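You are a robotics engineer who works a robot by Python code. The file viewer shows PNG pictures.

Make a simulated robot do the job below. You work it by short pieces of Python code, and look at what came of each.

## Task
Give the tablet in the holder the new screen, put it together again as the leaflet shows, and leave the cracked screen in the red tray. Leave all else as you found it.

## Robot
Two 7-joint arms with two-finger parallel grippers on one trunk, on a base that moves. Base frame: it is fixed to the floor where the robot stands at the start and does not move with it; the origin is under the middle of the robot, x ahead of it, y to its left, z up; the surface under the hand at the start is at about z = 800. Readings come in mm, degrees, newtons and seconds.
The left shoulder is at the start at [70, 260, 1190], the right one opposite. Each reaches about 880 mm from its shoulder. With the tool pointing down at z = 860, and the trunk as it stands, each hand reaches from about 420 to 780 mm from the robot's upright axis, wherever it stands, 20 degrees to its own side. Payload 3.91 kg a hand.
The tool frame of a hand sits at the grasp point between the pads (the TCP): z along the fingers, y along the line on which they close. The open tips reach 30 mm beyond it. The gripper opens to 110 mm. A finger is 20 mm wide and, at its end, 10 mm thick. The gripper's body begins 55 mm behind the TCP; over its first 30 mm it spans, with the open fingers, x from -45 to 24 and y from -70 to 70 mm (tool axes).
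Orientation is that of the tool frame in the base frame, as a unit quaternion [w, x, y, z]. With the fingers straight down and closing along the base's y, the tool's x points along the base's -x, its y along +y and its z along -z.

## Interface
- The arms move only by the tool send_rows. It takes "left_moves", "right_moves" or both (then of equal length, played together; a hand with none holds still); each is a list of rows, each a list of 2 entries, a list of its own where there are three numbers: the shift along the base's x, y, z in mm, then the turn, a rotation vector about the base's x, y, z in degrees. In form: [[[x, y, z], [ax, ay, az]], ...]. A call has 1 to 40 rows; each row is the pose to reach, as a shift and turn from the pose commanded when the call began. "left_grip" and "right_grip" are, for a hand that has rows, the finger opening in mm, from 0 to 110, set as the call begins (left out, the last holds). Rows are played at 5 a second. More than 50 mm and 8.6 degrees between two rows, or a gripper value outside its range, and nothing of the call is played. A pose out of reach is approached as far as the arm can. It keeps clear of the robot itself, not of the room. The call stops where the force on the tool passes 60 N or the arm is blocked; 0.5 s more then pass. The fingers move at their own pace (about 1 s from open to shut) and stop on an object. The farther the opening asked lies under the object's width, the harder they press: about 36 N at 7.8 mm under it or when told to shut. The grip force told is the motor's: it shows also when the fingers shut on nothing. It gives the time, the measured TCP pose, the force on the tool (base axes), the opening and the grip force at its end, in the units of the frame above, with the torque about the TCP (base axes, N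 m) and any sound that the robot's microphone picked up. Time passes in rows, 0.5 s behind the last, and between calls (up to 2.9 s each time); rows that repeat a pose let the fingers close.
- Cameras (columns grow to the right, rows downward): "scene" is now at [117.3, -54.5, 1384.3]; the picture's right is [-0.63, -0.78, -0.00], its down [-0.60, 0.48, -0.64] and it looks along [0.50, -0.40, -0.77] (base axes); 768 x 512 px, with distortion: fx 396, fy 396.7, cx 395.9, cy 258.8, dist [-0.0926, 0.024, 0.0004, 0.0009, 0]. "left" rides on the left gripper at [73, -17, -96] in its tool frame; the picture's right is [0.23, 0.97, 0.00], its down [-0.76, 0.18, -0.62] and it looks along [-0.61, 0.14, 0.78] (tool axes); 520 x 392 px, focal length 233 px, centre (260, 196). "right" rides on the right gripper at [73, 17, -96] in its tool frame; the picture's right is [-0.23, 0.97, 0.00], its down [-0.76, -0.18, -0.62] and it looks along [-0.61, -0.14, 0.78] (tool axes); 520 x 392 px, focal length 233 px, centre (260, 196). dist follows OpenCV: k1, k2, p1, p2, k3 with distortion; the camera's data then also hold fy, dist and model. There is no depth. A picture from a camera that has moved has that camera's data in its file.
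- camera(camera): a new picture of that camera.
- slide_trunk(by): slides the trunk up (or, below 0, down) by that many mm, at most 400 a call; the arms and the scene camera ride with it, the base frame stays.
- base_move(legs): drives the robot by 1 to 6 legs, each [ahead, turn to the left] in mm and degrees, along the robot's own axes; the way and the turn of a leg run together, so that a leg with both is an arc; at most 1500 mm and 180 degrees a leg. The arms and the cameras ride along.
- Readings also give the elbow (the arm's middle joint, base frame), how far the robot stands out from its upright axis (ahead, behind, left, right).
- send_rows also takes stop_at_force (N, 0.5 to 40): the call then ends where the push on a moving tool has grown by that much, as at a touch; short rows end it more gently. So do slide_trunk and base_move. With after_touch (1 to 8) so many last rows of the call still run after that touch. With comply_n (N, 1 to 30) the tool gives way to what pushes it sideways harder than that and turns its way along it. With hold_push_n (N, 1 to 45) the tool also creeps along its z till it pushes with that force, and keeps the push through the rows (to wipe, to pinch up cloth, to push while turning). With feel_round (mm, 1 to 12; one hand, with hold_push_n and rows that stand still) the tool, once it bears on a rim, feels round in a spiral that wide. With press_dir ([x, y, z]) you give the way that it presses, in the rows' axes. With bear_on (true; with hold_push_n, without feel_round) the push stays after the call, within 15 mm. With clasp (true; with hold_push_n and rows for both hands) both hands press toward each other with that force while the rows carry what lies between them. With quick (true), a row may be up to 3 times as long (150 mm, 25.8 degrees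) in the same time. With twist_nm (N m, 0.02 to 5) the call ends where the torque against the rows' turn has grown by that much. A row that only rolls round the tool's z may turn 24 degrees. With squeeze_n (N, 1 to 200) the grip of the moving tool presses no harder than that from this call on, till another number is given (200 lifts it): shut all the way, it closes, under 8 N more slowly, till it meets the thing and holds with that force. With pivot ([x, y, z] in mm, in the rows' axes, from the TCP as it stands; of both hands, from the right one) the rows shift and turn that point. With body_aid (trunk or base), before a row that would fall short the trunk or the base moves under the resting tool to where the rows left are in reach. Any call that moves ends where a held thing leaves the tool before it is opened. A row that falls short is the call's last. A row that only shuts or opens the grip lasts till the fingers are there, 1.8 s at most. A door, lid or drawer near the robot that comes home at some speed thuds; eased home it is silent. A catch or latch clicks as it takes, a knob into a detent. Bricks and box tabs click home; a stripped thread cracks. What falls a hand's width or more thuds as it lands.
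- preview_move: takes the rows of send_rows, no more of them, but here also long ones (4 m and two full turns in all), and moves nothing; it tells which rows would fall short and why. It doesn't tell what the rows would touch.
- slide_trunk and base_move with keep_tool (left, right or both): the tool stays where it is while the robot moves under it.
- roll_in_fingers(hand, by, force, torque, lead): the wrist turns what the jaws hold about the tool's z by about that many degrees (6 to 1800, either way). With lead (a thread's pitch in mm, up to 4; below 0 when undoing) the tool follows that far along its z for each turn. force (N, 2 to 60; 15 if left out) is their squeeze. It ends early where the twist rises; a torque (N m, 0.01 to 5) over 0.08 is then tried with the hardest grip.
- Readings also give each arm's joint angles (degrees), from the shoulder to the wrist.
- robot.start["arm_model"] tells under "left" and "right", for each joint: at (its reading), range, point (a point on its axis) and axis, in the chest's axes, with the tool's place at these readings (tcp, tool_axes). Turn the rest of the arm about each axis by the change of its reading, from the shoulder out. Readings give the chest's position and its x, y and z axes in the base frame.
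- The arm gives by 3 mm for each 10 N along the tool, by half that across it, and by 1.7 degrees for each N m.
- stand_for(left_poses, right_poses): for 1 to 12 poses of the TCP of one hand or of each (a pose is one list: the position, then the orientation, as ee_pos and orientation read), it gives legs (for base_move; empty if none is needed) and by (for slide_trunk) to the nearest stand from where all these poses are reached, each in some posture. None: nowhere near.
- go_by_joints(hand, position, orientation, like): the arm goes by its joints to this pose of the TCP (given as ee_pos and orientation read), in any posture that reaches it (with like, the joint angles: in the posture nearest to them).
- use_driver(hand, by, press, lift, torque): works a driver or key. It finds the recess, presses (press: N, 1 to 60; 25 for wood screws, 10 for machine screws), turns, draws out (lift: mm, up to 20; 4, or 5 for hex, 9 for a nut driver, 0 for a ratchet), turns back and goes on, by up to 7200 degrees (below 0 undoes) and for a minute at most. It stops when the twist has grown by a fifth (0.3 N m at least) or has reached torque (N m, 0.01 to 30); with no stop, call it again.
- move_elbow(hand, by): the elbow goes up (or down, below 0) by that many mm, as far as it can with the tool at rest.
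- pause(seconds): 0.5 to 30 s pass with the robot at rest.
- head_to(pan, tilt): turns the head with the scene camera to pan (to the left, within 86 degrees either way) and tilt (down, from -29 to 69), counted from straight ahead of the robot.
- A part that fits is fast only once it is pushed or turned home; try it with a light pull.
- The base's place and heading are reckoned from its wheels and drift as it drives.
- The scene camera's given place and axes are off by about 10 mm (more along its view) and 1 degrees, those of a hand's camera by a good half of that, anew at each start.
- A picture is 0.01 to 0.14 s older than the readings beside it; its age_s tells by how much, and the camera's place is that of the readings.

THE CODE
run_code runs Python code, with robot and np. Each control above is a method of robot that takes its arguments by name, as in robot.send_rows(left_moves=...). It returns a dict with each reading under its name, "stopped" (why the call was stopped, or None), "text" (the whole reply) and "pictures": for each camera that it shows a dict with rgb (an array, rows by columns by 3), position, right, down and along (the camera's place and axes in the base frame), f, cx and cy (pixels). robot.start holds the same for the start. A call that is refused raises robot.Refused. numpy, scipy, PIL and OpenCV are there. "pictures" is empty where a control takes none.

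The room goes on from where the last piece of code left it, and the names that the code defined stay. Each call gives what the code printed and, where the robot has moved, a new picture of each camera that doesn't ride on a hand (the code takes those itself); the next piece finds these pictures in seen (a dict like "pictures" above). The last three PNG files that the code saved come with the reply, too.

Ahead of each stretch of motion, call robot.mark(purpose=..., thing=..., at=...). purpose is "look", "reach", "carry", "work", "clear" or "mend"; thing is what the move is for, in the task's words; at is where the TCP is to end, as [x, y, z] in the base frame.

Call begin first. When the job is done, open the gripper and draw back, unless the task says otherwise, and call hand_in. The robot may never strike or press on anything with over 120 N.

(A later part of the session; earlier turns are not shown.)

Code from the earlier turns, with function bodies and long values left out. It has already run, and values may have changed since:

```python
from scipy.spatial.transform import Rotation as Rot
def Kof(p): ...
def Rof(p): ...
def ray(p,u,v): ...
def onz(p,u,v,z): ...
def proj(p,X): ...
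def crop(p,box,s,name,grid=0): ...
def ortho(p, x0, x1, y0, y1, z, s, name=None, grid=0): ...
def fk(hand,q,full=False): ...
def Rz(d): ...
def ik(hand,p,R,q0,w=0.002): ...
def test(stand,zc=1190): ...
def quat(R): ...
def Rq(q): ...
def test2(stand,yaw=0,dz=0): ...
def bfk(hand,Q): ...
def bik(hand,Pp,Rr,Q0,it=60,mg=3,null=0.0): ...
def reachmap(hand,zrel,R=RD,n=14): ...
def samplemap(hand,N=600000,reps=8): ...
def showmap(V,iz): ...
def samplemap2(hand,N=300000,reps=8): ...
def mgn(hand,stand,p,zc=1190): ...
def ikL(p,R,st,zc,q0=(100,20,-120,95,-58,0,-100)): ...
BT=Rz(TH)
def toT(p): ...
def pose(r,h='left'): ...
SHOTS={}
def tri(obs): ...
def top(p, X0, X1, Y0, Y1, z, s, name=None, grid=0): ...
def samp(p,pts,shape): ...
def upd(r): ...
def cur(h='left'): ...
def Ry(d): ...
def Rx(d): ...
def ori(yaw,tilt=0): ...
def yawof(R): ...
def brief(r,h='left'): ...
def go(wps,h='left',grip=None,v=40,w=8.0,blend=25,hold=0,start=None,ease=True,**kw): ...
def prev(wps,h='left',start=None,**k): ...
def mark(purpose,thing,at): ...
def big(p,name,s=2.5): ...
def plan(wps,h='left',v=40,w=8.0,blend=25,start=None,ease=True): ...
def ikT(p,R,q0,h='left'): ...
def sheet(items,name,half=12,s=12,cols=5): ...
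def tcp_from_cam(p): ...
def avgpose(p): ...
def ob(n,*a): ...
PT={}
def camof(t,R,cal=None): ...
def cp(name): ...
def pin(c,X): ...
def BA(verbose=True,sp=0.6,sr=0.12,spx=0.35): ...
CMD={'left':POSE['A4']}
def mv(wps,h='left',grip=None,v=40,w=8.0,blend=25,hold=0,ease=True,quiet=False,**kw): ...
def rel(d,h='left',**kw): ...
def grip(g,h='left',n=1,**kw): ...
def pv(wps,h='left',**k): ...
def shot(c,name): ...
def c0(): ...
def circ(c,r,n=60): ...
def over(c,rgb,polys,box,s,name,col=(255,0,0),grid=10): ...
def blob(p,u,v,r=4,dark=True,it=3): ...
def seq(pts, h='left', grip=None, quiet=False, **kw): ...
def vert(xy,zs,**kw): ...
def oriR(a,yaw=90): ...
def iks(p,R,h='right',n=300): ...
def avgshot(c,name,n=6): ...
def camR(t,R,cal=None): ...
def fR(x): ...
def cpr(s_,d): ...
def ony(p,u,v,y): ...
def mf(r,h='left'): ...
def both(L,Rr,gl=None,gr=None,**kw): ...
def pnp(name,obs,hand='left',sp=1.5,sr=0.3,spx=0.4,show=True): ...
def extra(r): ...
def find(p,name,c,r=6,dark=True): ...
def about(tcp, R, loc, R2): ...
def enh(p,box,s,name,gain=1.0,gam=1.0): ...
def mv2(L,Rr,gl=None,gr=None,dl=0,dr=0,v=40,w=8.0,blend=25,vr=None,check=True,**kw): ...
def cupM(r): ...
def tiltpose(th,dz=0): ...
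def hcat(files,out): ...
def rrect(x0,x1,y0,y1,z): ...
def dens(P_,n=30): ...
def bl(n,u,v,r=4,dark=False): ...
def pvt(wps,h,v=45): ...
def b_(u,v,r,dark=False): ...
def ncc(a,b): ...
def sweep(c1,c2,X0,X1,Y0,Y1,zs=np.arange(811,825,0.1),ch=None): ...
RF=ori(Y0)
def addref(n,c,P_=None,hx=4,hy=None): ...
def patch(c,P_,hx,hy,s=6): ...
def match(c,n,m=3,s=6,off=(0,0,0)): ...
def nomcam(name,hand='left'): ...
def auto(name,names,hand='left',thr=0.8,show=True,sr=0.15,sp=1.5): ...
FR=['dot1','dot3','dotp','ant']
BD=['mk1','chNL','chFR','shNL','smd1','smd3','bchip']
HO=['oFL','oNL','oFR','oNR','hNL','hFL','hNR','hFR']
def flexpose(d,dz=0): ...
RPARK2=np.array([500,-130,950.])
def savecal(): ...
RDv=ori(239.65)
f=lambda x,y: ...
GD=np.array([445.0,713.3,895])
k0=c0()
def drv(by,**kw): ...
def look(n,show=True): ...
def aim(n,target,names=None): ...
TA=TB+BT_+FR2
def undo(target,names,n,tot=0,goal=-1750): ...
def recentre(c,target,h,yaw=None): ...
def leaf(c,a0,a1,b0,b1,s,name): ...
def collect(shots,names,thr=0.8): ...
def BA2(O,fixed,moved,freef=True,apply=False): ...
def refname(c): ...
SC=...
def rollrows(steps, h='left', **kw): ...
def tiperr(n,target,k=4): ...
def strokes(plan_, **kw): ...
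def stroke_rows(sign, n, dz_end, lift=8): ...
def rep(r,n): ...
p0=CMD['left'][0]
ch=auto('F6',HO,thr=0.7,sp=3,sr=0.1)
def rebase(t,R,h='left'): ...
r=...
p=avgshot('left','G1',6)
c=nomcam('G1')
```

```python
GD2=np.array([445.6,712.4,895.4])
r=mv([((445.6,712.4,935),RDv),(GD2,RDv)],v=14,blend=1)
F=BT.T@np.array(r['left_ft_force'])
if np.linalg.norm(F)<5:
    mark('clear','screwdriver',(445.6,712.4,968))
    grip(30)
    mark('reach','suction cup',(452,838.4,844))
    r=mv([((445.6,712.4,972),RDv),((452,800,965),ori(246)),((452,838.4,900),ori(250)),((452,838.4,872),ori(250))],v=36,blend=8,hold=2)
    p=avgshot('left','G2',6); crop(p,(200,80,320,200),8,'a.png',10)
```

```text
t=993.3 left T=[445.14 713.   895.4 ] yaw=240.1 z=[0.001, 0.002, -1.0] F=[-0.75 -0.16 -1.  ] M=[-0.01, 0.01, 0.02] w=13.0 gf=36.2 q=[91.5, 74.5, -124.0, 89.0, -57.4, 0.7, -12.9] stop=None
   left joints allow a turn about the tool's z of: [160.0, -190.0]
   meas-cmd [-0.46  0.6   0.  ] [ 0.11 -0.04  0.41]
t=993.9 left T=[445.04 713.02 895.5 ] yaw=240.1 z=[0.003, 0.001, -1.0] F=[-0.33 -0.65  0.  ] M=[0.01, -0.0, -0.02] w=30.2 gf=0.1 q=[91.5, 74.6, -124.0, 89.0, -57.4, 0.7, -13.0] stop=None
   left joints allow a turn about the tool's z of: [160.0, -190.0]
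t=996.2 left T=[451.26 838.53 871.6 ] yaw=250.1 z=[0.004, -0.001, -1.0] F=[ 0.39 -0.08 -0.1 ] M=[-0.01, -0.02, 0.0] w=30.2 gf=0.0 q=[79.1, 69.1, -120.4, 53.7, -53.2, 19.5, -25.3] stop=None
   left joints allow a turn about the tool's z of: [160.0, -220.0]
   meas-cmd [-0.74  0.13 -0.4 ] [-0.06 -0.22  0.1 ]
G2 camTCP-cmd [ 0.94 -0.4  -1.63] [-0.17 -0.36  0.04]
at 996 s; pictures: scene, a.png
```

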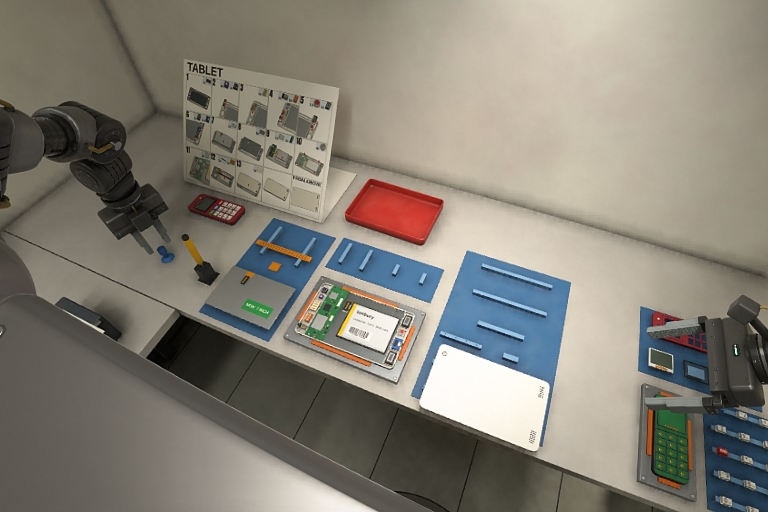

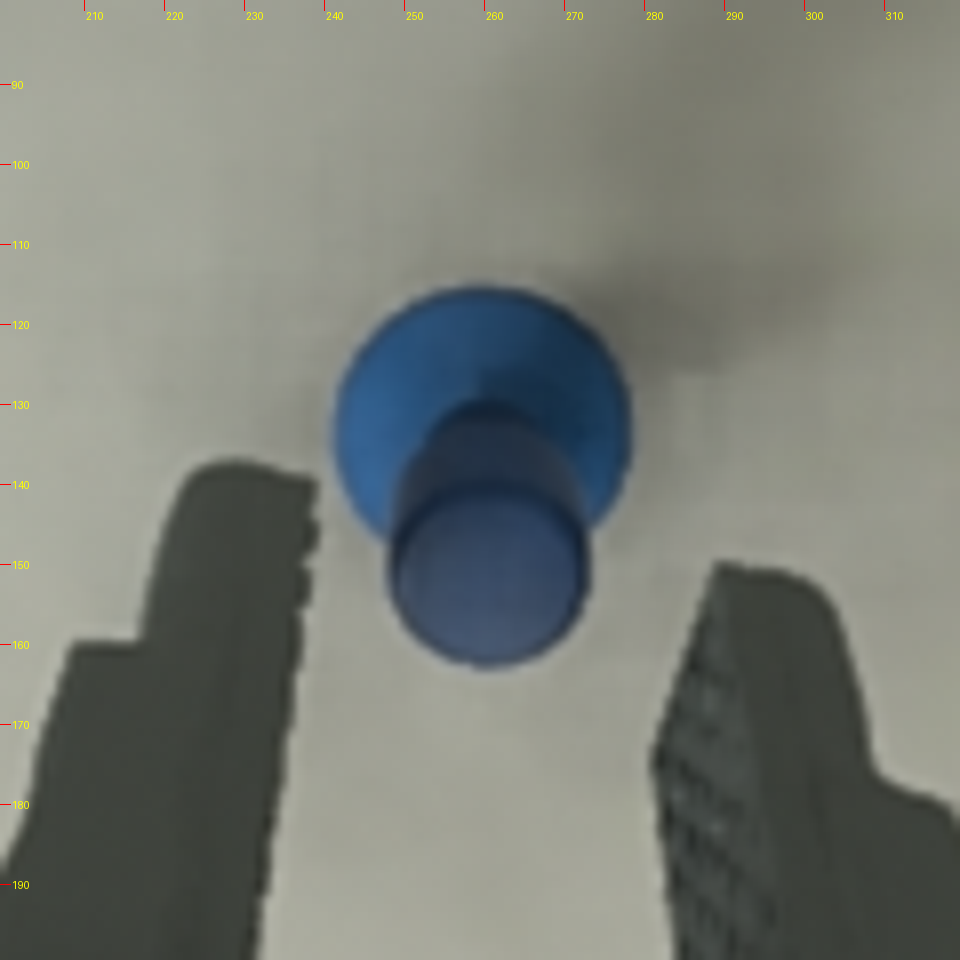

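```python
a=onz(k0,259.8,133.0,70.2); b=onz(k0,260.7,152,34.7); print(a,b)
d=ori(250)@np.array([(a[0]+b[0])/2,(a[1]+b[1])/2,0]); GC=np.array([452,838.4,844])+d; print(GC)
r=mv([(GC,ori(250))],v=16)
r=grip(0)
p=avgshot('left','G3',4); crop(p,(220,110,300,200),8,'b.png',10)
RB2=Rz(-0.35)@oriR(56,270); RC=ori(257)
CB=np.array([458.6,370,872])
mark('carry','suction cup',CB)
L=[(GC+[0,0,22],ori(250)),((478,812,905),ori(251)),((512,735,950),ori(254)),((495,640,930),ori(256)),((460,400,890),RC),(CB+[0,0,4],RC),(CB,RC)]
Rr=[((475,60,925),Rz(-0.35)@oriR(50,270)),((458.3,250,880),RB2),((458.3,300,858),RB2),((458.3,305.6,849),RB2)]
r=mv2(L,Rr,v=42,vr=30,blend=15)
r=upd(robot.pause(seconds=0.5))
p=avgshot('left','G4',6); c=auto('G4',TA,thr=0.75,sp=3); crop(p,(120,0,420,240),5,'a.png',10)
```

```text
[-1.36 -0.59 70.2 ] [ 1.43 -0.55 34.7 ]
[451.48 838.63 844.  ]
t=997.4 left T=[451.27 838.63 842.9 ] yaw=250.1 z=[0.004, -0.001, -1.0] F=[ 1.53  0.51 -0.3 ] M=[0.01, -0.02, 0.01] w=30.2 gf=0.1 q=[73.4, 66.6, -119.8, 49.9, -48.7, 21.7, -24.1] stop=None
   left joints allow a turn about the tool's z of: [160.0, -230.0]
   meas-cmd [-0.2   0.01 -1.1 ] [-0.06 -0.22  0.1 ]
t=998.2 left T=[451.45 839.   843.4 ] yaw=250.1 z=[0.004, -0.001, -1.0] F=[ 1.37 -0.27  0.3 ] M=[-0.05, -0.07, 0.03] w=16.3 gf=36.0 q=[73.3, 66.5, -119.7, 49.7, -48.6, 21.8, -24.1] stop=None
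   left joints allow a turn about the tool's z of: [160.0, -230.0]
G3 camTCP-cmd [ 2.01 -1.24 -0.85] [-0.23 -0.31  0.13]
t=1002.0 left T=[457.91 369.13 873.6 ] yaw=257.2 z=[0.002, 0.002, -1.0] F=[0.02 0.1  0.6 ] M=[0.02, -0.01, 0.01] w=16.3 gf=36.2 q=[78.3, 38.4, -110.1, 112.4, -67.7, -18.8, 61.6] stop=None
   left joints allow a turn about the tool's z of: [240.0, -110.0]
   right joints allow a turn about the tool's z of: [240.0, -80.0]
t=1002.0 right T=[460.35 305.82 847.8 ] yaw=269.9 z=[0.003, 0.828, -0.561] F=[ 0.39 -1.1  -0.8 ] M=[0.01, -0.01, 0.01] w=109.6 gf=0.1 q=[59.9, -0.6, -109.4, 74.4, -11.4, 0.1, -119.6] stop=None
   left joints allow a turn about the tool's z of: [240.0, -110.0]
   right joints allow a turn about the tool's z of: [240.0, -80.0]
G4 camTCP-cmd [-0.46 -1.01 -2.56] [-0.03 -0.12  0.32]
G4 true-cmd [-0.76  0.61 -1.29 -0.26  0.08  0.2 ] res px {'mk1': [0.2, -0.0], 'chNL': [0.1, -0.0], 'chFR': [-0.6, -0.6], 'shNL': [0.4, -0.3], 'smd1': [-0.6, -1.0], 'smd3': [-0.2, 0.3], 'bchip': [0.0, -0.2], 't5': [-0.3, 1.0], 'ycF': [0.9, 1.1], 'ycN': [0.1, 0.4]}
at 1003 s; pictures: scene, b.png, a.png
```

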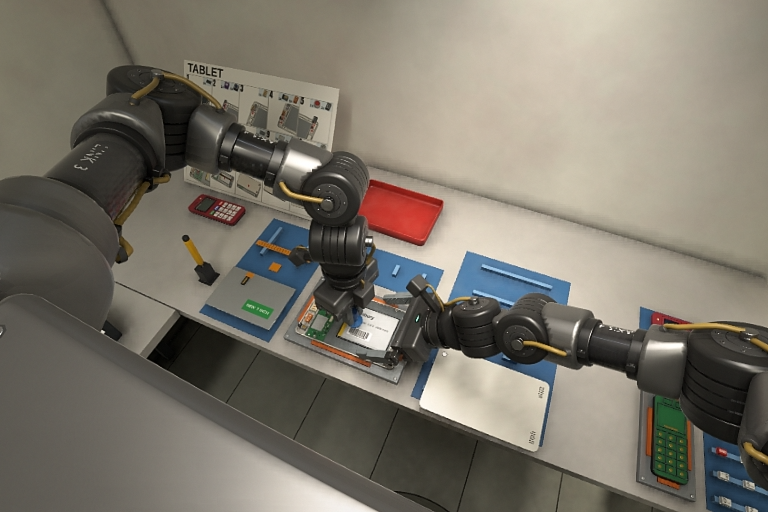

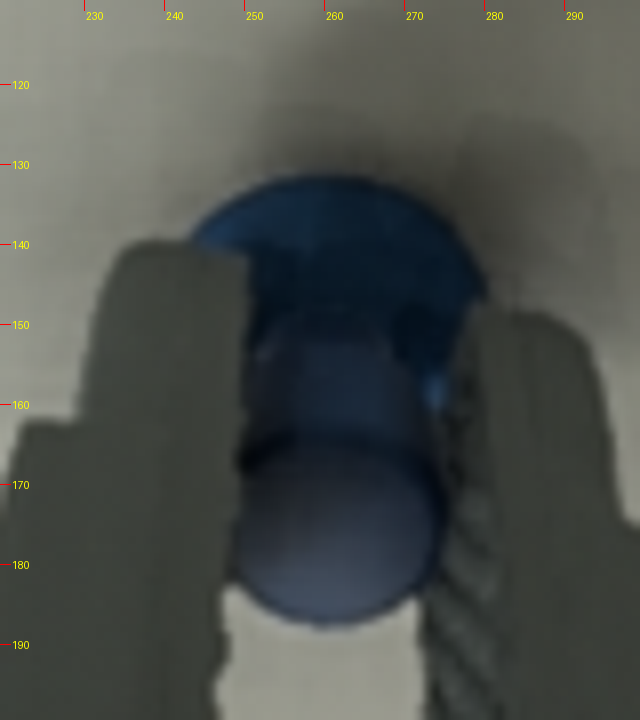

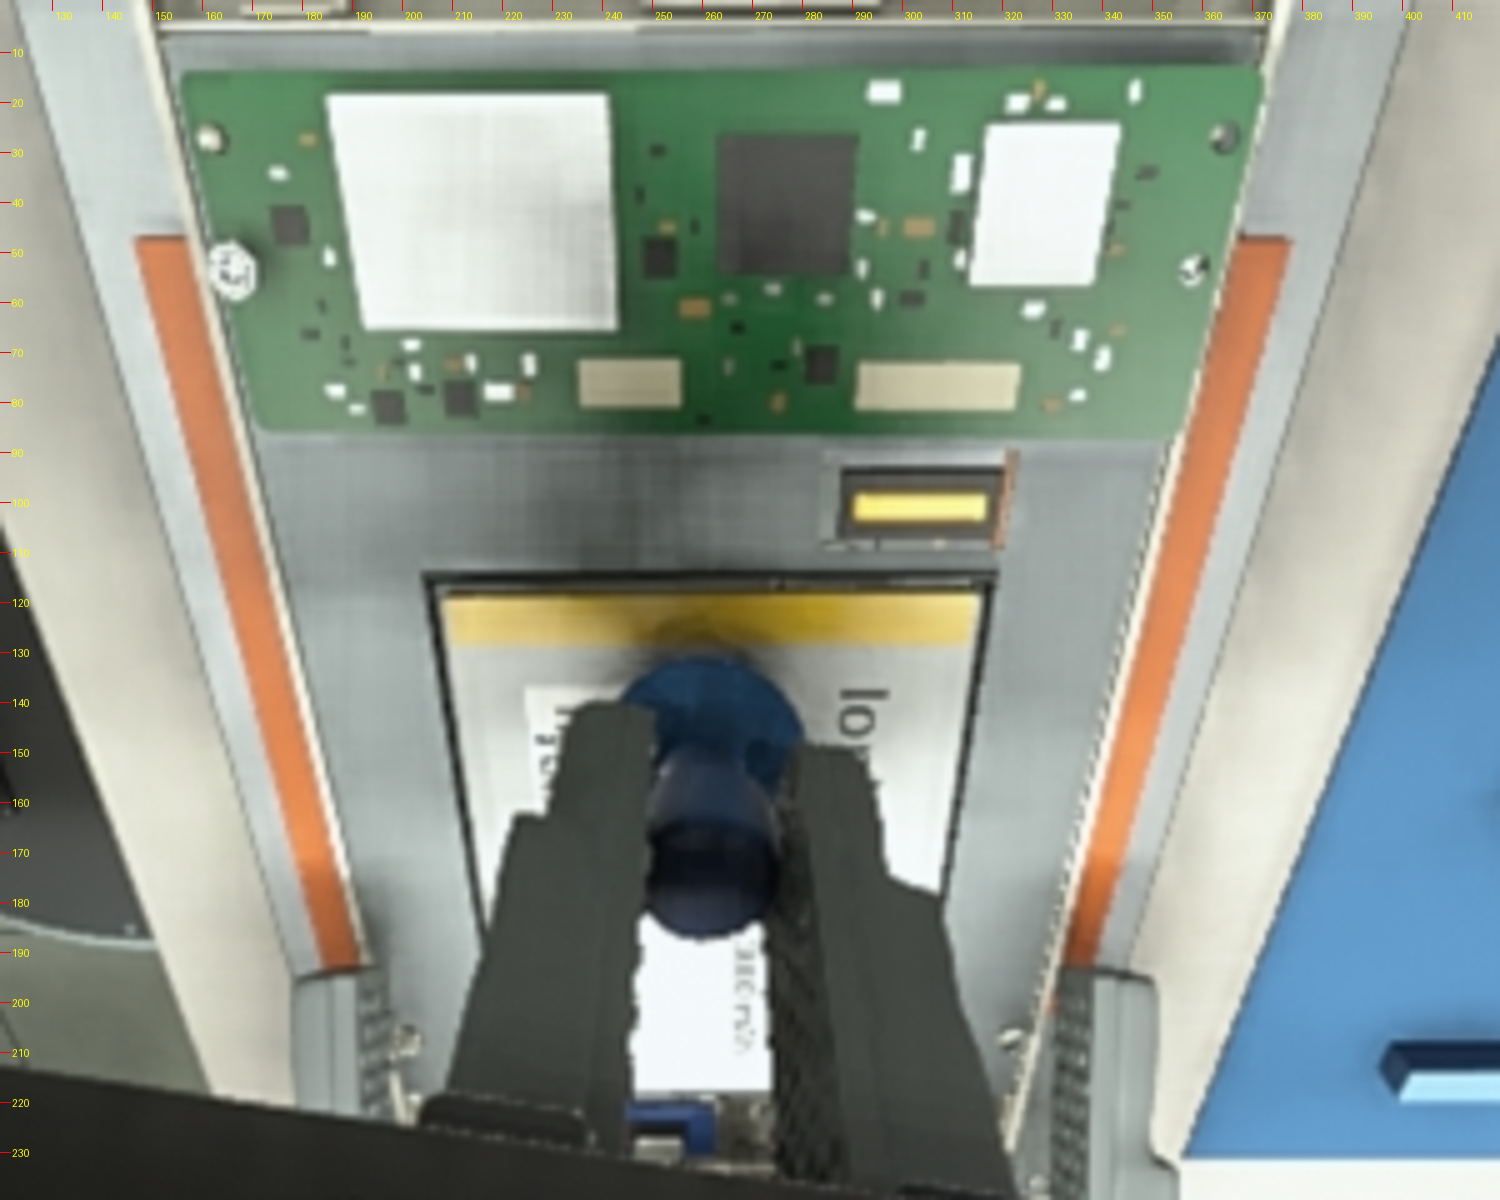

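```python
p=avgshot('right','R30',8); enh(p,(130,0,400,260),4.5,'b.png',1.2,0.8)
fs=[]
for n in ('C31','C32','C34','C35','C36','C37','C38','C39b','C40b','C41','C42','C43','E195','F4','G4'):
    c_=cp(n); uv=pin(c_,SC['FL'])
    if 5<uv[0]<515 and 5<uv[1]<390:
        top(c_,498,526,412,446,817.4,8,'t_%s.png'%n); fs.append('t_%s.png'%n); print(n,np.round(uv),np.round(c_['position']))
hcat(fs[:5],'a.png'); hcat(fs[5:],'c.png')
```

```text
C31 [394.  77.] [ 427.  500. 1020.]
C32 [338. 184.] [ 353.  487. 1019.]
C34 [459. 111.] [ 350.  354. 1017.]
C36 [476.  11.] [ 376.  376. 1019.]
C37 [444. 127.] [ 342.  353. 1014.]
C38 [437. 121.] [ 344.  354. 1026.]
C39b [441. 124.] [ 342.  356. 1020.]
C40b [451. 110.] [ 353.  360. 1021.]
C42 [411.  74.] [ 441.  332. 1016.]
C43 [411.  74.] [ 441.  333. 1018.]
E195 [114.  39.] [ 580.  337. 1019.]
F4 [110.  47.] [ 582.  341. 1013.]
G4 [358.  53.] [458. 448. 974.]
at 1003 s; pictures: b.png, a.png
```

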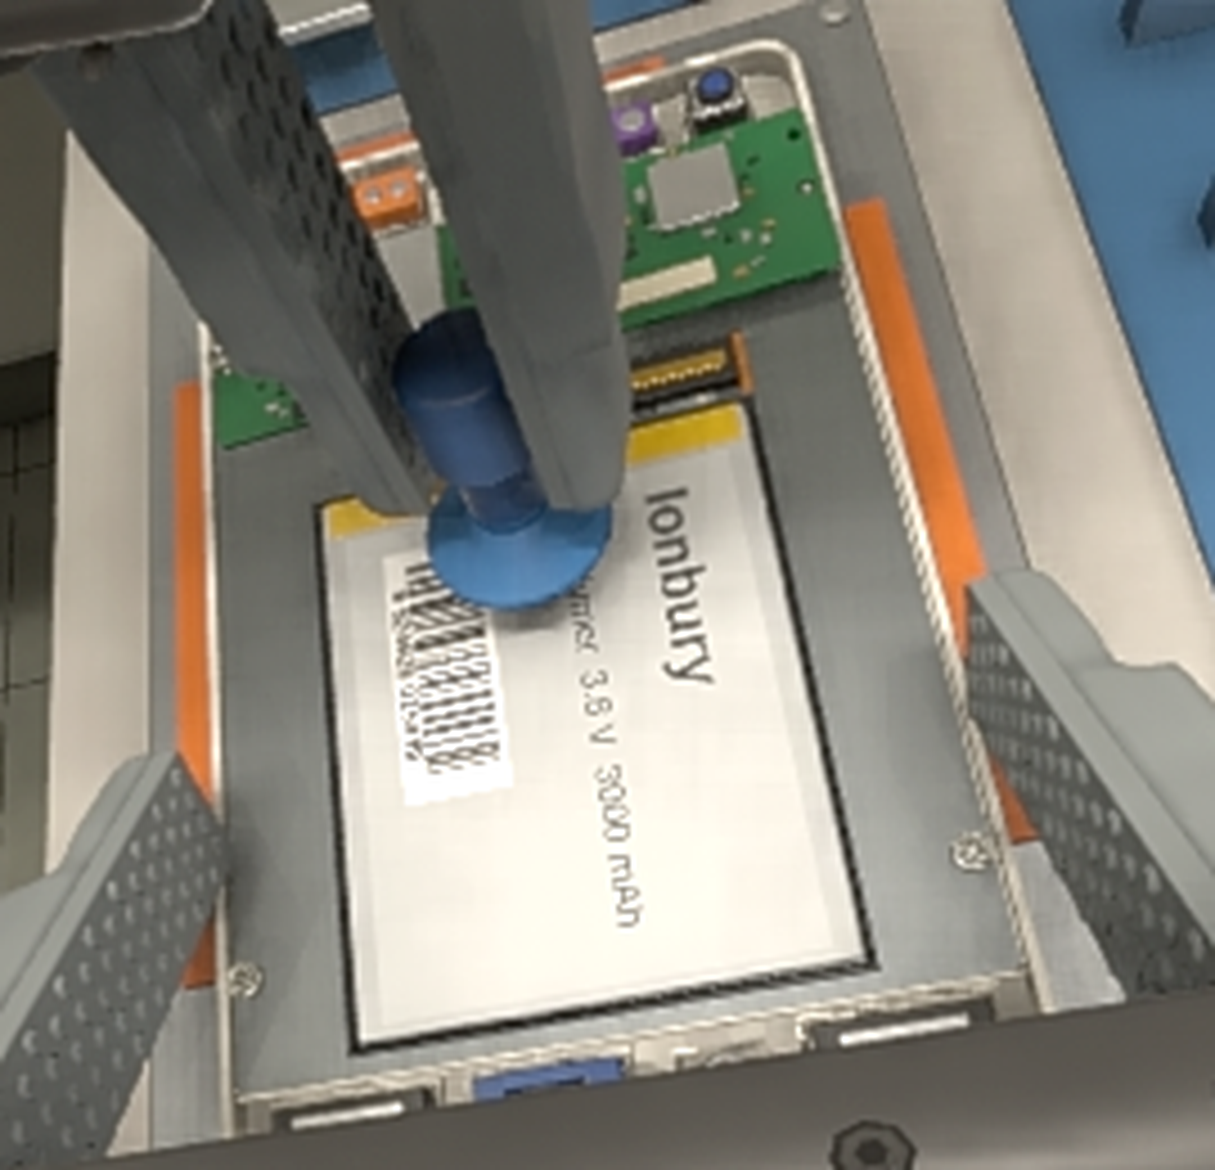

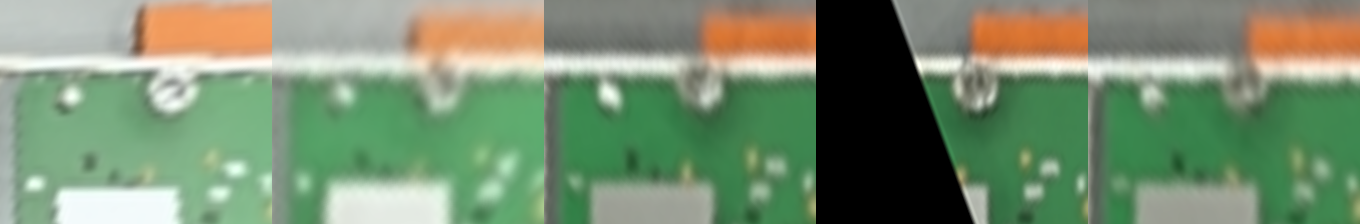

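```python
fs=[]
for n in ('C38','C40b','C42','C43','E195','F4','G4'):
    top(cp(n),498,526,412,446,817.4,7,'t_%s.png'%n); fs.append('t_%s.png'%n)
hcat(fs,'c.png')
enh(SHOTS['G4'],(335,10,385,80),14,'t1.png',1,1.2); enh(SHOTS['R30'],(275,10,335,80),14,'t2.png',1.3,0.8); hcat(['t1.png','t2.png'],'a.png')
p=avgshot('scene','S15',8); enh(p,(280,265,430,390),9,'b.png',1.0,0.9)
```

```text
at 1003 s; pictures: c.png, a.png, b.png
```

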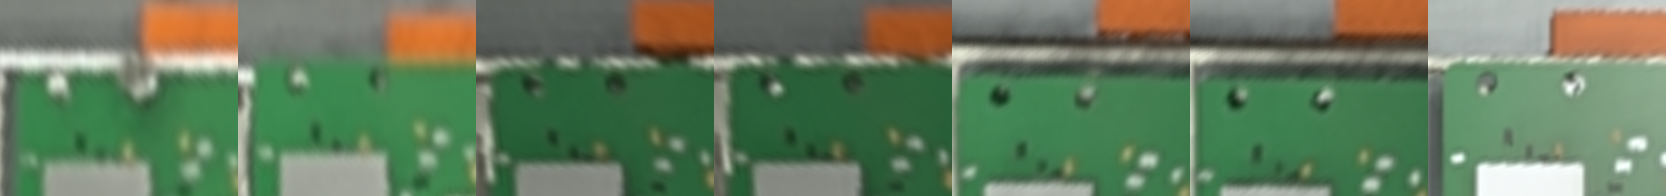

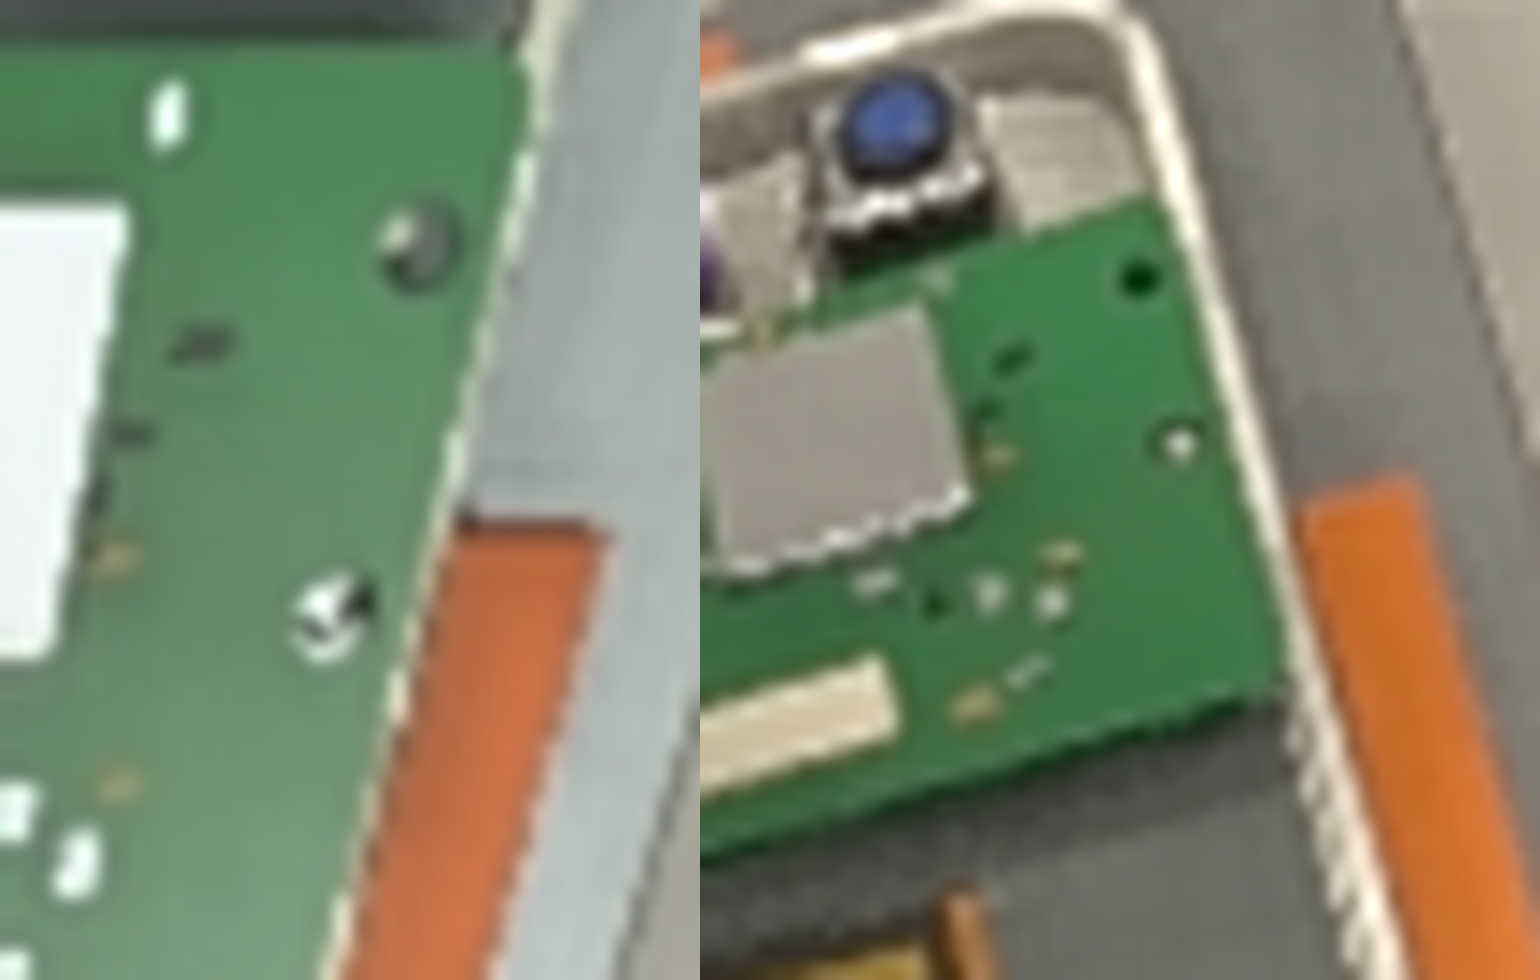

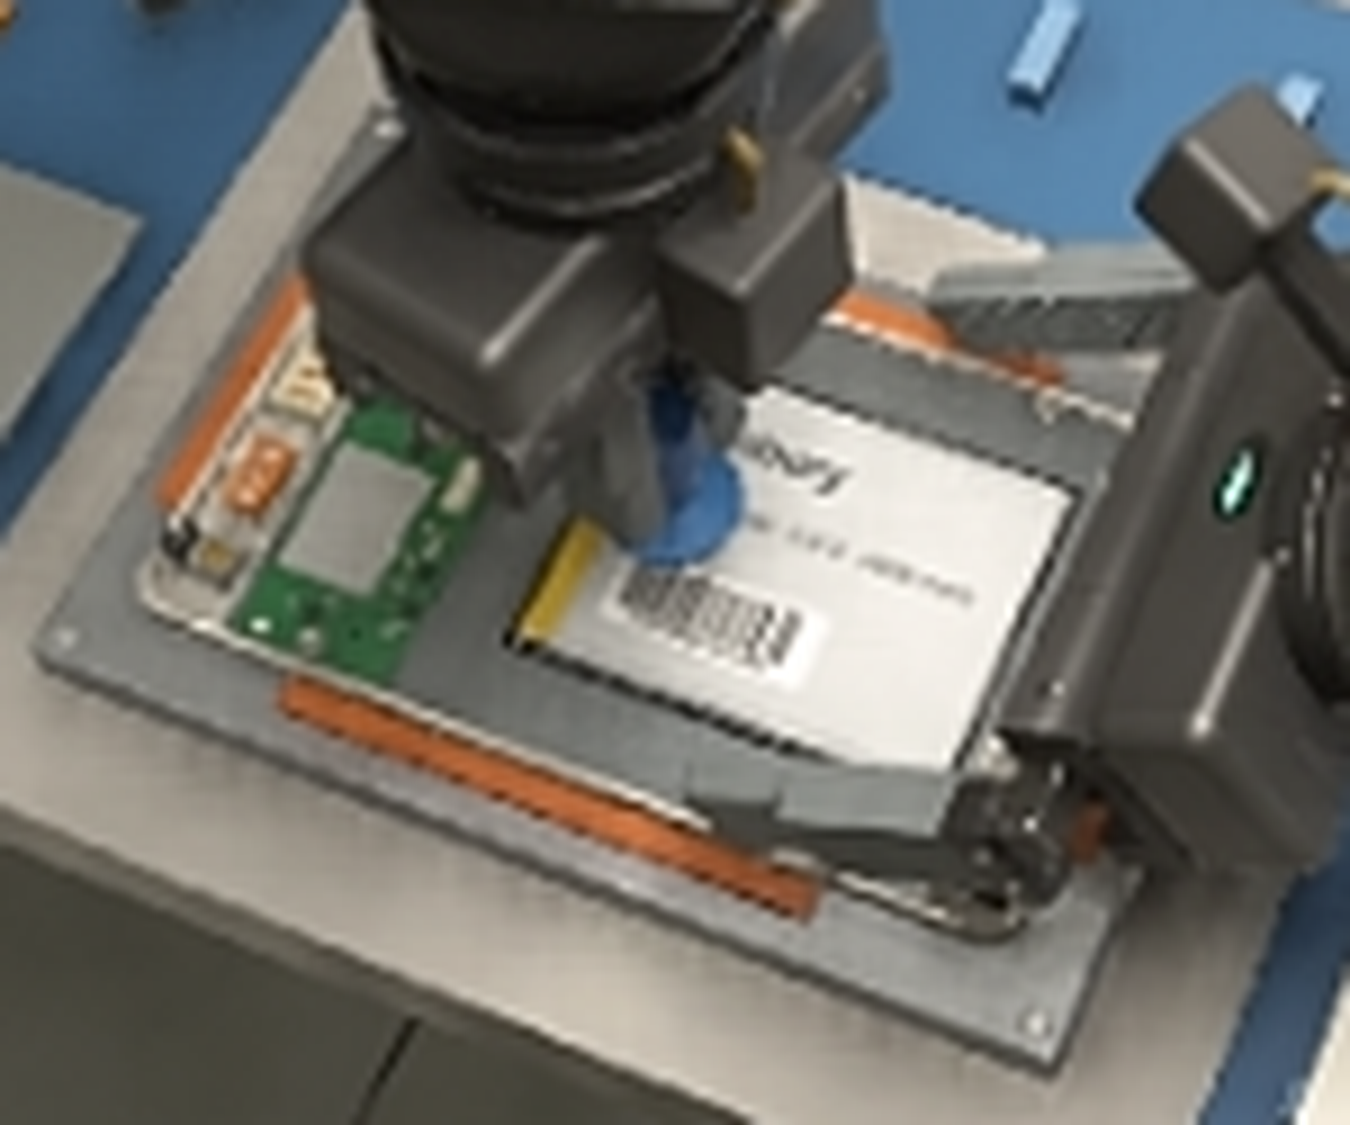

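```python
NB=[n for n in TA if n not in BD]
cs={n:auto(n,NB,thr=0.75,sp=3,sr=0.15,show=False) for n in ('C40b','C42','C43','E195','F4')}
cs['G4']=auto('G4',NB+['oFL','oNL'],thr=0.7,sp=1.5,sr=0.12)
cs['R30']=auto('R30',NB+['oFL','oNL','hFL'],'right',thr=0.6,sp=2.5,sr=0.5)
zs=np.arange(815,826,0.1)
for a,b in (('C42','E195'),('C43','F4'),('G4','R30'),('C40b','F4')):
    print(a,b,'holes',sweep(cs[a],cs[b],510.5,515.5,422,441,zs),'smd',sweep(cs[a],cs[b],498,507,410,422,zs),'mid',sweep(cs[a],cs[b],455,472,410,424,zs),'near',sweep(cs[a],cs[b],408,433,409,419,zs))
for a,b in (('C28','C27'),('C2','C27'),('C28','C24')): print(a,b,'before',sweep(cp(a),cp(b),498,507,410,422,zs),'pin',sweep(cp(a),cp(b),511,516,435,441,zs))
```

```text
G4 true-cmd [-0.75  0.1  -0.33 -0.    0.04  0.17] res px {'t5': [-0.2, 0.0], 'ycF': [0.5, 0.1], 'ycN': [0.2, -0.5], 'oFL': [-0.2, -0.1], 'oNL': [-0.2, 0.4]}
R30 true-cmd [ 1.91  0.87 -1.15 -0.42  0.28 -0.1 ] res px {'dot3': [0.1, -0.4], 'dotp': [0.4, 0.1], 't1': [-0.1, 0.1], 't2': [-0.3, -0.0], 't3': [0.1, 0.2], 't4': [-0.2, -0.4], 't5': [0.4, 0.0], 'ycF': [-0.2, 0.0], 'ycN': [0.4, 0.1], 'bcN': [0.2, 0.3], 'bcF': [0.1, 0.0], 't6': [-0.2, -0.2], 't7': [-0.1, -0.4], 'oNL': [-1.3, 0.6]}
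C42 E195 holes (np.float64(823.3), np.float64(0.39)) smd (np.float64(822.6), np.float64(0.95)) mid (np.float64(821.0), np.float64(0.34)) near (np.float64(815.0), np.float64(0.0))
C43 F4 holes (np.float64(824.7), np.float64(0.4)) smd (np.float64(822.7), np.float64(0.96)) mid (np.float64(820.6), np.float64(0.31)) near (np.float64(815.0), np.float64(0.0))
G4 R30 holes (np.float64(825.7), np.float64(0.63)) smd (np.float64(821.9), np.float64(0.82)) mid (np.float64(820.7), np.float64(0.04)) near (np.float64(819.1), np.float64(0.15))
C40b F4 holes (np.float64(820.4), np.float64(0.27)) smd (np.float64(821.6), np.float64(0.92)) mid (np.float64(820.6), np.float64(0.95)) near (np.float64(819.2), np.float64(0.91))
C28 C27 before (np.float64(818.7), np.float64(0.44)) pin (np.float64(819.4), np.float64(0.74))
C2 C27 before (np.float64(818.6), np.float64(0.39)) pin (np.float64(818.8), np.float64(0.75))
C28 C24 before (np.float64(818.6), np.float64(0.92)) pin (np.float64(819.9), np.float64(0.77))
at 1003 s; pictures: none, as the robot has not moved
```

```python
CB=np.array([459.0,352,866.0])
mark('mend','suction cup',CB)
L=[((459,352,872),RC),(CB,RC)]
Rr=[((458.3,298,860),RB2),((462,240,892),RB2),(RPARK2,Rz(-0.35)@oriR(48,270))]
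r=mv2(L,Rr,v=4,vr=42,dl=3,blend=3)
p=avgshot('left','G5',4)
mark('clear','suction cup',CB+[0,0,30])
r=grip(26)
mark('reach','screw',(403.85,426,849.8))
r=mv([(CB+[0,0,30],RC),((450,372,900),ori(260))],v=20,blend=5,quiet=True)
r=mv([((415,415,880),ori(267)),((404.3,426,865),RF),((404.3,426,856),RF)],grip=9,v=20,blend=5,hold=3)
TA2=NB+['mk1','shNL']
p=avgshot('left','G6',8); c=auto('G6',NB+HO,thr=0.75,sp=2); print(c['tcp']); crop(p,(210,90,330,200),9,'a.png',10)
```

```text
t=1005.2 left T=[459.36 350.89 864.3 ] yaw=257.3 z=[0.003, 0.003, -1.0] F=[ 0.98 -0.2   0.1 ] M=[-0.02, 0.01, 0.04] w=16.3 gf=35.6 q=[77.2, 35.4, -109.7, 110.7, -67.8, -19.3, 63.1] stop=None
   left joints allow a turn about the tool's z of: [240.0, -110.0]
   right joints allow a turn about the tool's z of: [320.0, -50.0]
t=1005.2 right T=[ 501.79 -130.86  949.7 ] yaw=269.6 z=[0.003, 0.745, -0.667] F=[-0.33 -0.14  0.2 ] M=[-0.01, -0.03, 0.02] w=109.6 gf=0.1 q=[83.0, 53.2, -115.8, 99.0, -25.5, 26.3, -132.1] stop=None
   left joints allow a turn about the tool's z of: [240.0, -110.0]
   right joints allow a turn about the tool's z of: [320.0, -50.0]
G5 camTCP-cmd [-0.27 -1.34 -2.  ] [ 0.   -0.14  0.29]
t=1005.8 left T=[459.28 352.03 866.7 ] yaw=257.2 z=[0.002, 0.002, -1.0] F=[-0.24 -0.16  0.2 ] M=[0.02, 0.02, -0.02] w=26.5 gf=0.0 q=[77.3, 35.4, -109.7, 110.7, -67.9, -19.2, 63.0] stop=None
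   left joints allow a turn about the tool's z of: [240.0, -110.0]
t=1008.9 left T=[403.83 424.6  855.8 ] yaw=269.7 z=[0.002, 0.004, -1.0] F=[0.86 0.75 1.  ] M=[-0.0, -0.02, 0.0] w=8.6 gf=0.0 q=[73.8, 48.9, -111.6, 119.5, -64.7, -25.7, 69.2] stop=None
   left joints allow a turn about the tool's z of: [240.0, -100.0]
   meas-cmd [-0.47 -1.4  -0.2 ] [ 0.22 -0.14  0.07]
G6 camTCP-cmd [ 0.13 -0.89 -3.29] [ 0.14 -0.31  0.23]
G6 true-cmd [ 0.42  0.46 -0.32 -0.06  0.12  0.  ] res px {'dot1': [-0.0, -0.6], 'dot3': [0.2, -0.6], 'dotp': [0.2, -0.5], 'ant': [-0.2, 1.0], 't3': [0.1, -0.0], 'ycF': [0.2, -0.0], 'oFL': [-0.6, 0.0], 'oNL': [-0.1, 1.3], 'hFL': [-0.0, 0.3]}
[404.72 426.46 855.68]
at 1009 s; pictures: scene, a.png
```

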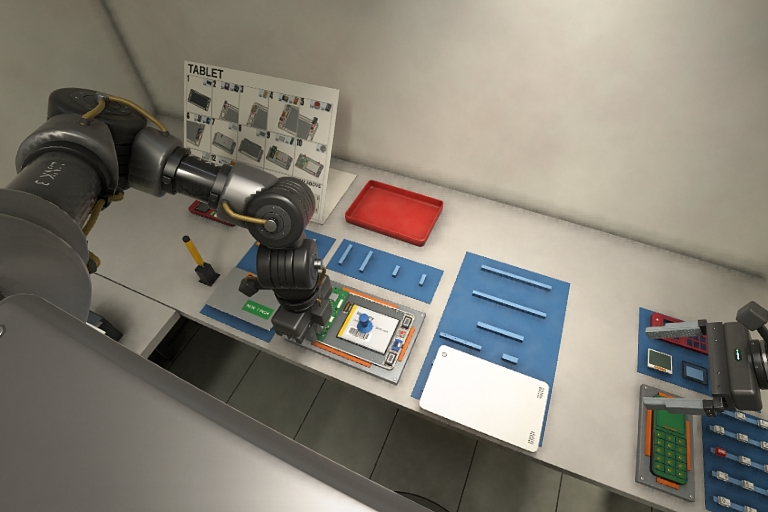

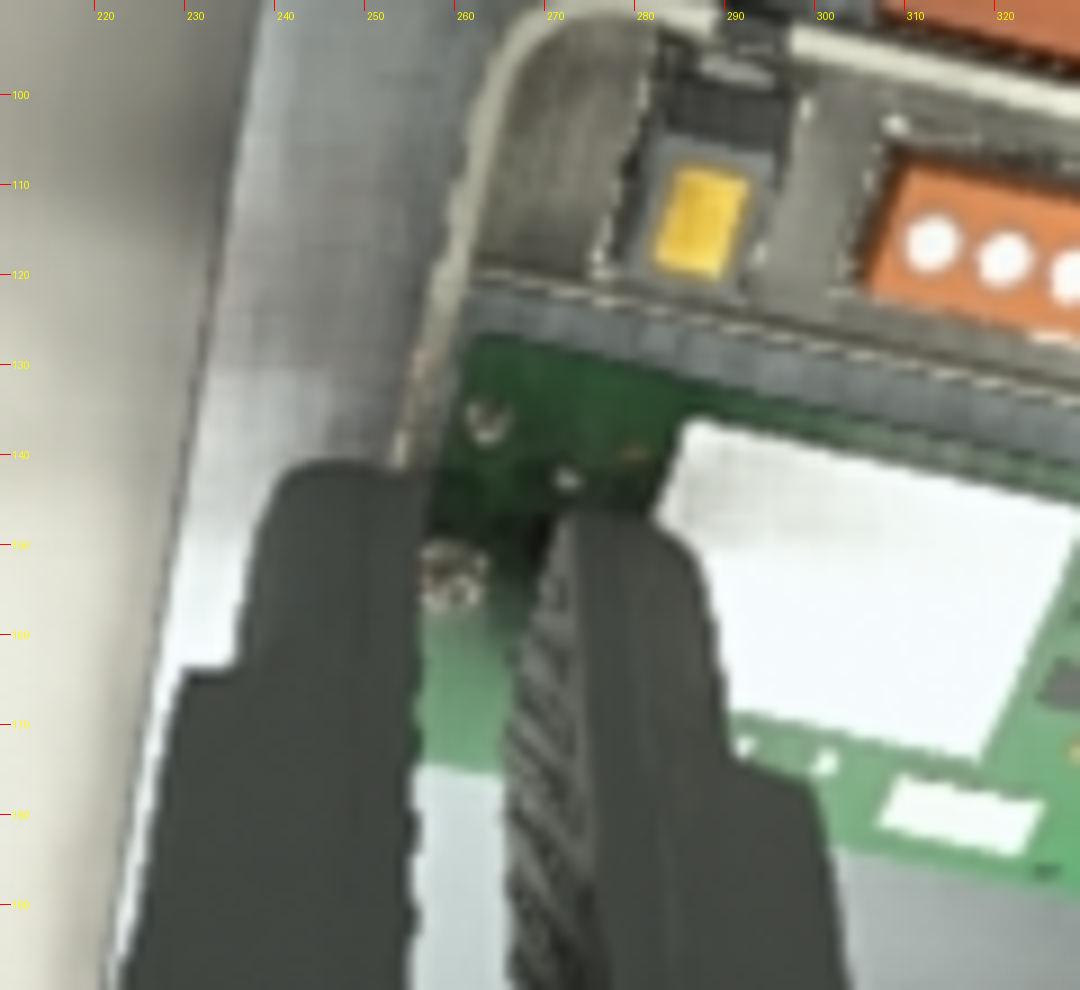

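```python
a=onz(k0,260.0,153.5,35.8); print(a, onz(c,260.0,153.5,819.9))
d=RF@np.array([a[0],a[1],0]); G=CMD['left'][0]+d; G[2]=849.3; print(G)
r=seq([G+[0,0,3.5],G+[0,0,1.2],G,G,G,G]); print(mf(r))
p=avgshot('left','G7',8); c=auto('G7',FR+['t3','ycF','oFL','hFL'],thr=0.75,sp=2); print(c['tcp']); over(c,p['rgb'],[c['tcp']+circ([0,0,c['tcp'][2]-819.9],2.5)@c['R'].T],(235,130,295,180),14,'a.png',grid=5)
```

```text
[-0.37 -0.62 35.8 ] [404.02 426.07 819.9 ]
[403.67 425.64 849.3 ]
t=1010.2 left T=[404.02 425.58 850.8 ] yaw=269.7 z=[0.004, 0.004, -1.0] F=[-0.47  0.71  2.5 ] M=[0.03, -0.07, -0.01] w=8.6 gf=0.0 q=[73.0, 48.6, -111.6, 118.8, -64.1, -26.2, 68.5] stop=None
   left joints allow a turn about the tool's z of: [240.0, -100.0]
   meas-cmd [ 0.35 -0.06  1.5 ] [ 0.2  -0.25  0.07]
[-0.06  0.73  2.53]
G7 camTCP-cmd [ 0.29 -0.93 -0.73] [ 0.25 -0.32  0.1 ]
G7 true-cmd [ 0.67  0.47  0.86 -0.04 -0.01 -0.07] res px {'dot1': [0.1, -0.1], 'dot3': [0.0, -0.4], 'dotp': [0.1, -0.4], 'ant': [-0.3, 1.1], 't3': [0.1, 0.1], 'ycF': [0.2, 0.1], 'oFL': [-0.8, 0.0], 'hFL': [0.2, 0.1]}
[404.34 426.11 850.16]
at 1010 s; pictures: scene, a.png
```

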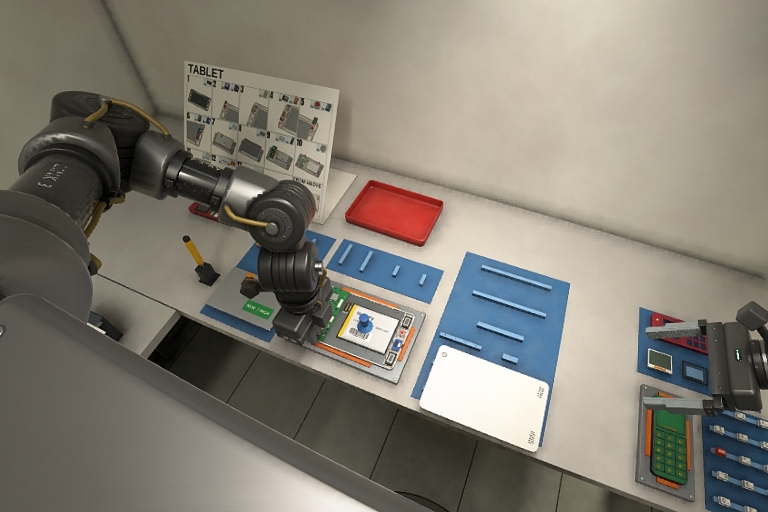

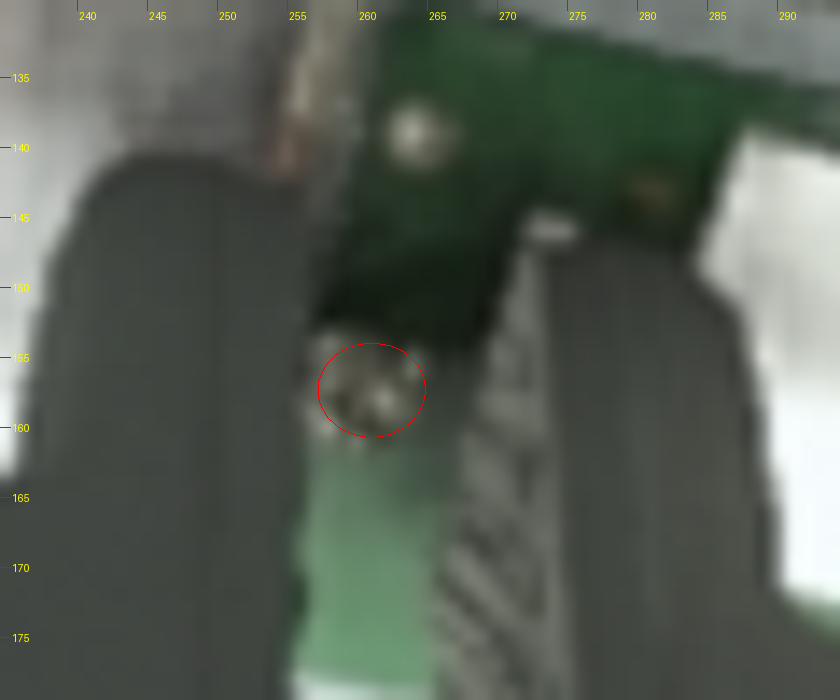

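```python
G=np.array([403.25,425.6,848.6])
r=seq([G+[0,0,3]]*4,grip=7)
r=seq([G+[0,0,1.5],G+[0,0,0.5],G,G,G,G]); print(mf(r))
FRL=FR+['t3','ycF','hFL']
p=avgshot('left','G8',8); c=auto('G8',FRL,thr=0.75,sp=2); print(c['tcp']); over(c,p['rgb'],[c['tcp']+circ([0,0,c['tcp'][2]-819.9],2.5)@c['R'].T],(235,130,295,180),14,'a.png',grid=5)
```

```text
t=1011.1 left T=[403.79 425.43 852.1 ] yaw=269.7 z=[0.002, 0.004, -1.0] F=[-0.86  0.78  0.9 ] M=[0.01, -0.02, -0.03] w=8.6 gf=0.1 q=[73.2, 48.7, -111.5, 119.1, -64.3, -26.2, 68.9] stop=None
   left joints allow a turn about the tool's z of: [240.0, -100.0]
   meas-cmd [ 0.54 -0.17  0.5 ] [ 0.22 -0.14  0.07]
t=1012.4 left T=[403.08 425.47 850.2 ] yaw=269.8 z=[0.007, 0.005, -1.0] F=[-0.78  1.69  5.8 ] M=[0.02, -0.04, 0.02] w=8.6 gf=0.0 q=[72.9, 48.6, -111.5, 118.8, -64.1, -26.4, 68.6] stop=None
   left joints allow a turn about the tool's z of: [240.0, -100.0]
   meas-cmd [-0.17 -0.13  1.6 ] [ 0.31 -0.38  0.19]
[-0.66  0.42  5.03]
G8 camTCP-cmd [ 0.57 -0.64 -0.34] [ 0.21 -0.42  0.21]
G8 true-cmd [ 0.57  0.18  1.4  -0.06 -0.1  -0.04] res px {'dot1': [0.0, -0.1], 'dot3': [-0.1, -0.5], 'dotp': [0.1, -0.4], 'ant': [-0.3, 1.1], 't3': [0.1, 0.1], 'ycF': [0.2, -0.0], 'hFL': [-0.0, 0.3]}
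[403.82 425.78 850.  ]
at 1012 s; pictures: scene, a.png
```

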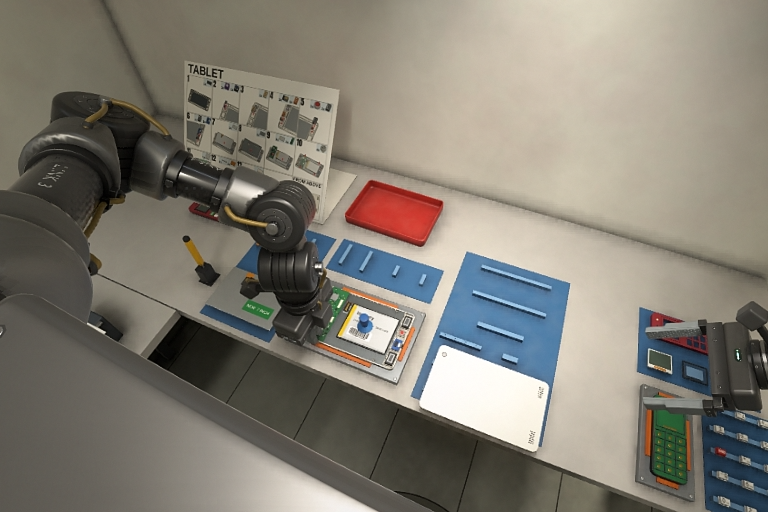

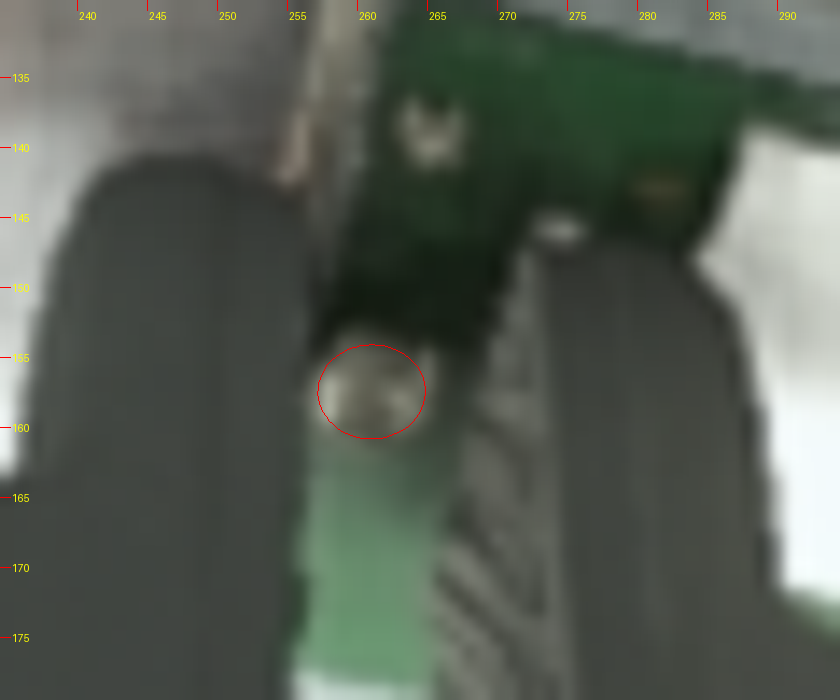

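```python
RBd=Ry(-2.25)@ori(179.65)
GB=np.array([429.5,431.0,849.6])
mark('mend','board',GB)
r=seq([G+[0,0,6],G+[0,0,14]],quiet=True)
r=mv([((412,428,872),ori(240)),(GB+[0,0,18],RBd),(GB+[0,0,7],RBd)],grip=26,v=12,w=8.2,blend=3,hold=3)
p=avgshot('left','G9',8); c=auto('G9',FR+['t3','t5','ycF','ycN','oNL','hNL'],thr=0.7,sp=2); print(c['tcp']); crop(p,(180,20,360,220),6,'a.png',10)
top(c,395,475,400,460,820.8,12,'b.png',5)
```

```text
t=1016.5 left T=[429.79 430.53 856.8 ] yaw=179.8 z=[0.038, -0.005, -0.999] F=[-0.39  0.08 -0.4 ] M=[0.01, -0.0, -0.01] w=25.7 gf=0.1 q=[77.3, 48.7, -115.1, 116.6, -60.5, -24.3, -24.2] stop=None
   left joints allow a turn about the tool's z of: [150.0, -200.0]
   meas-cmd [ 0.29 -0.47  0.2 ] [-0.31  0.08  0.17]
G9 camTCP-cmd [ 0.79 -0.44 -2.2 ] [-0.36 -0.01  0.06]
G9 true-cmd [ 0.08  0.19 -0.58 -0.06  0.03 -0.09] res px {'dot1': [1.1, -0.2], 'dot3': [-0.6, -0.2], 'dotp': [-0.9, -0.6], 'ant': [1.2, 0.2], 't3': [0.2, 0.1], 't5': [0.2, 0.2], 'ycF': [-0.4, 0.3], 'ycN': [-0.3, -0.1], 'oNL': [0.2, 0.4]}
[429.58 431.19 856.02]
at 1017 s; pictures: scene, a.png, b.png
```

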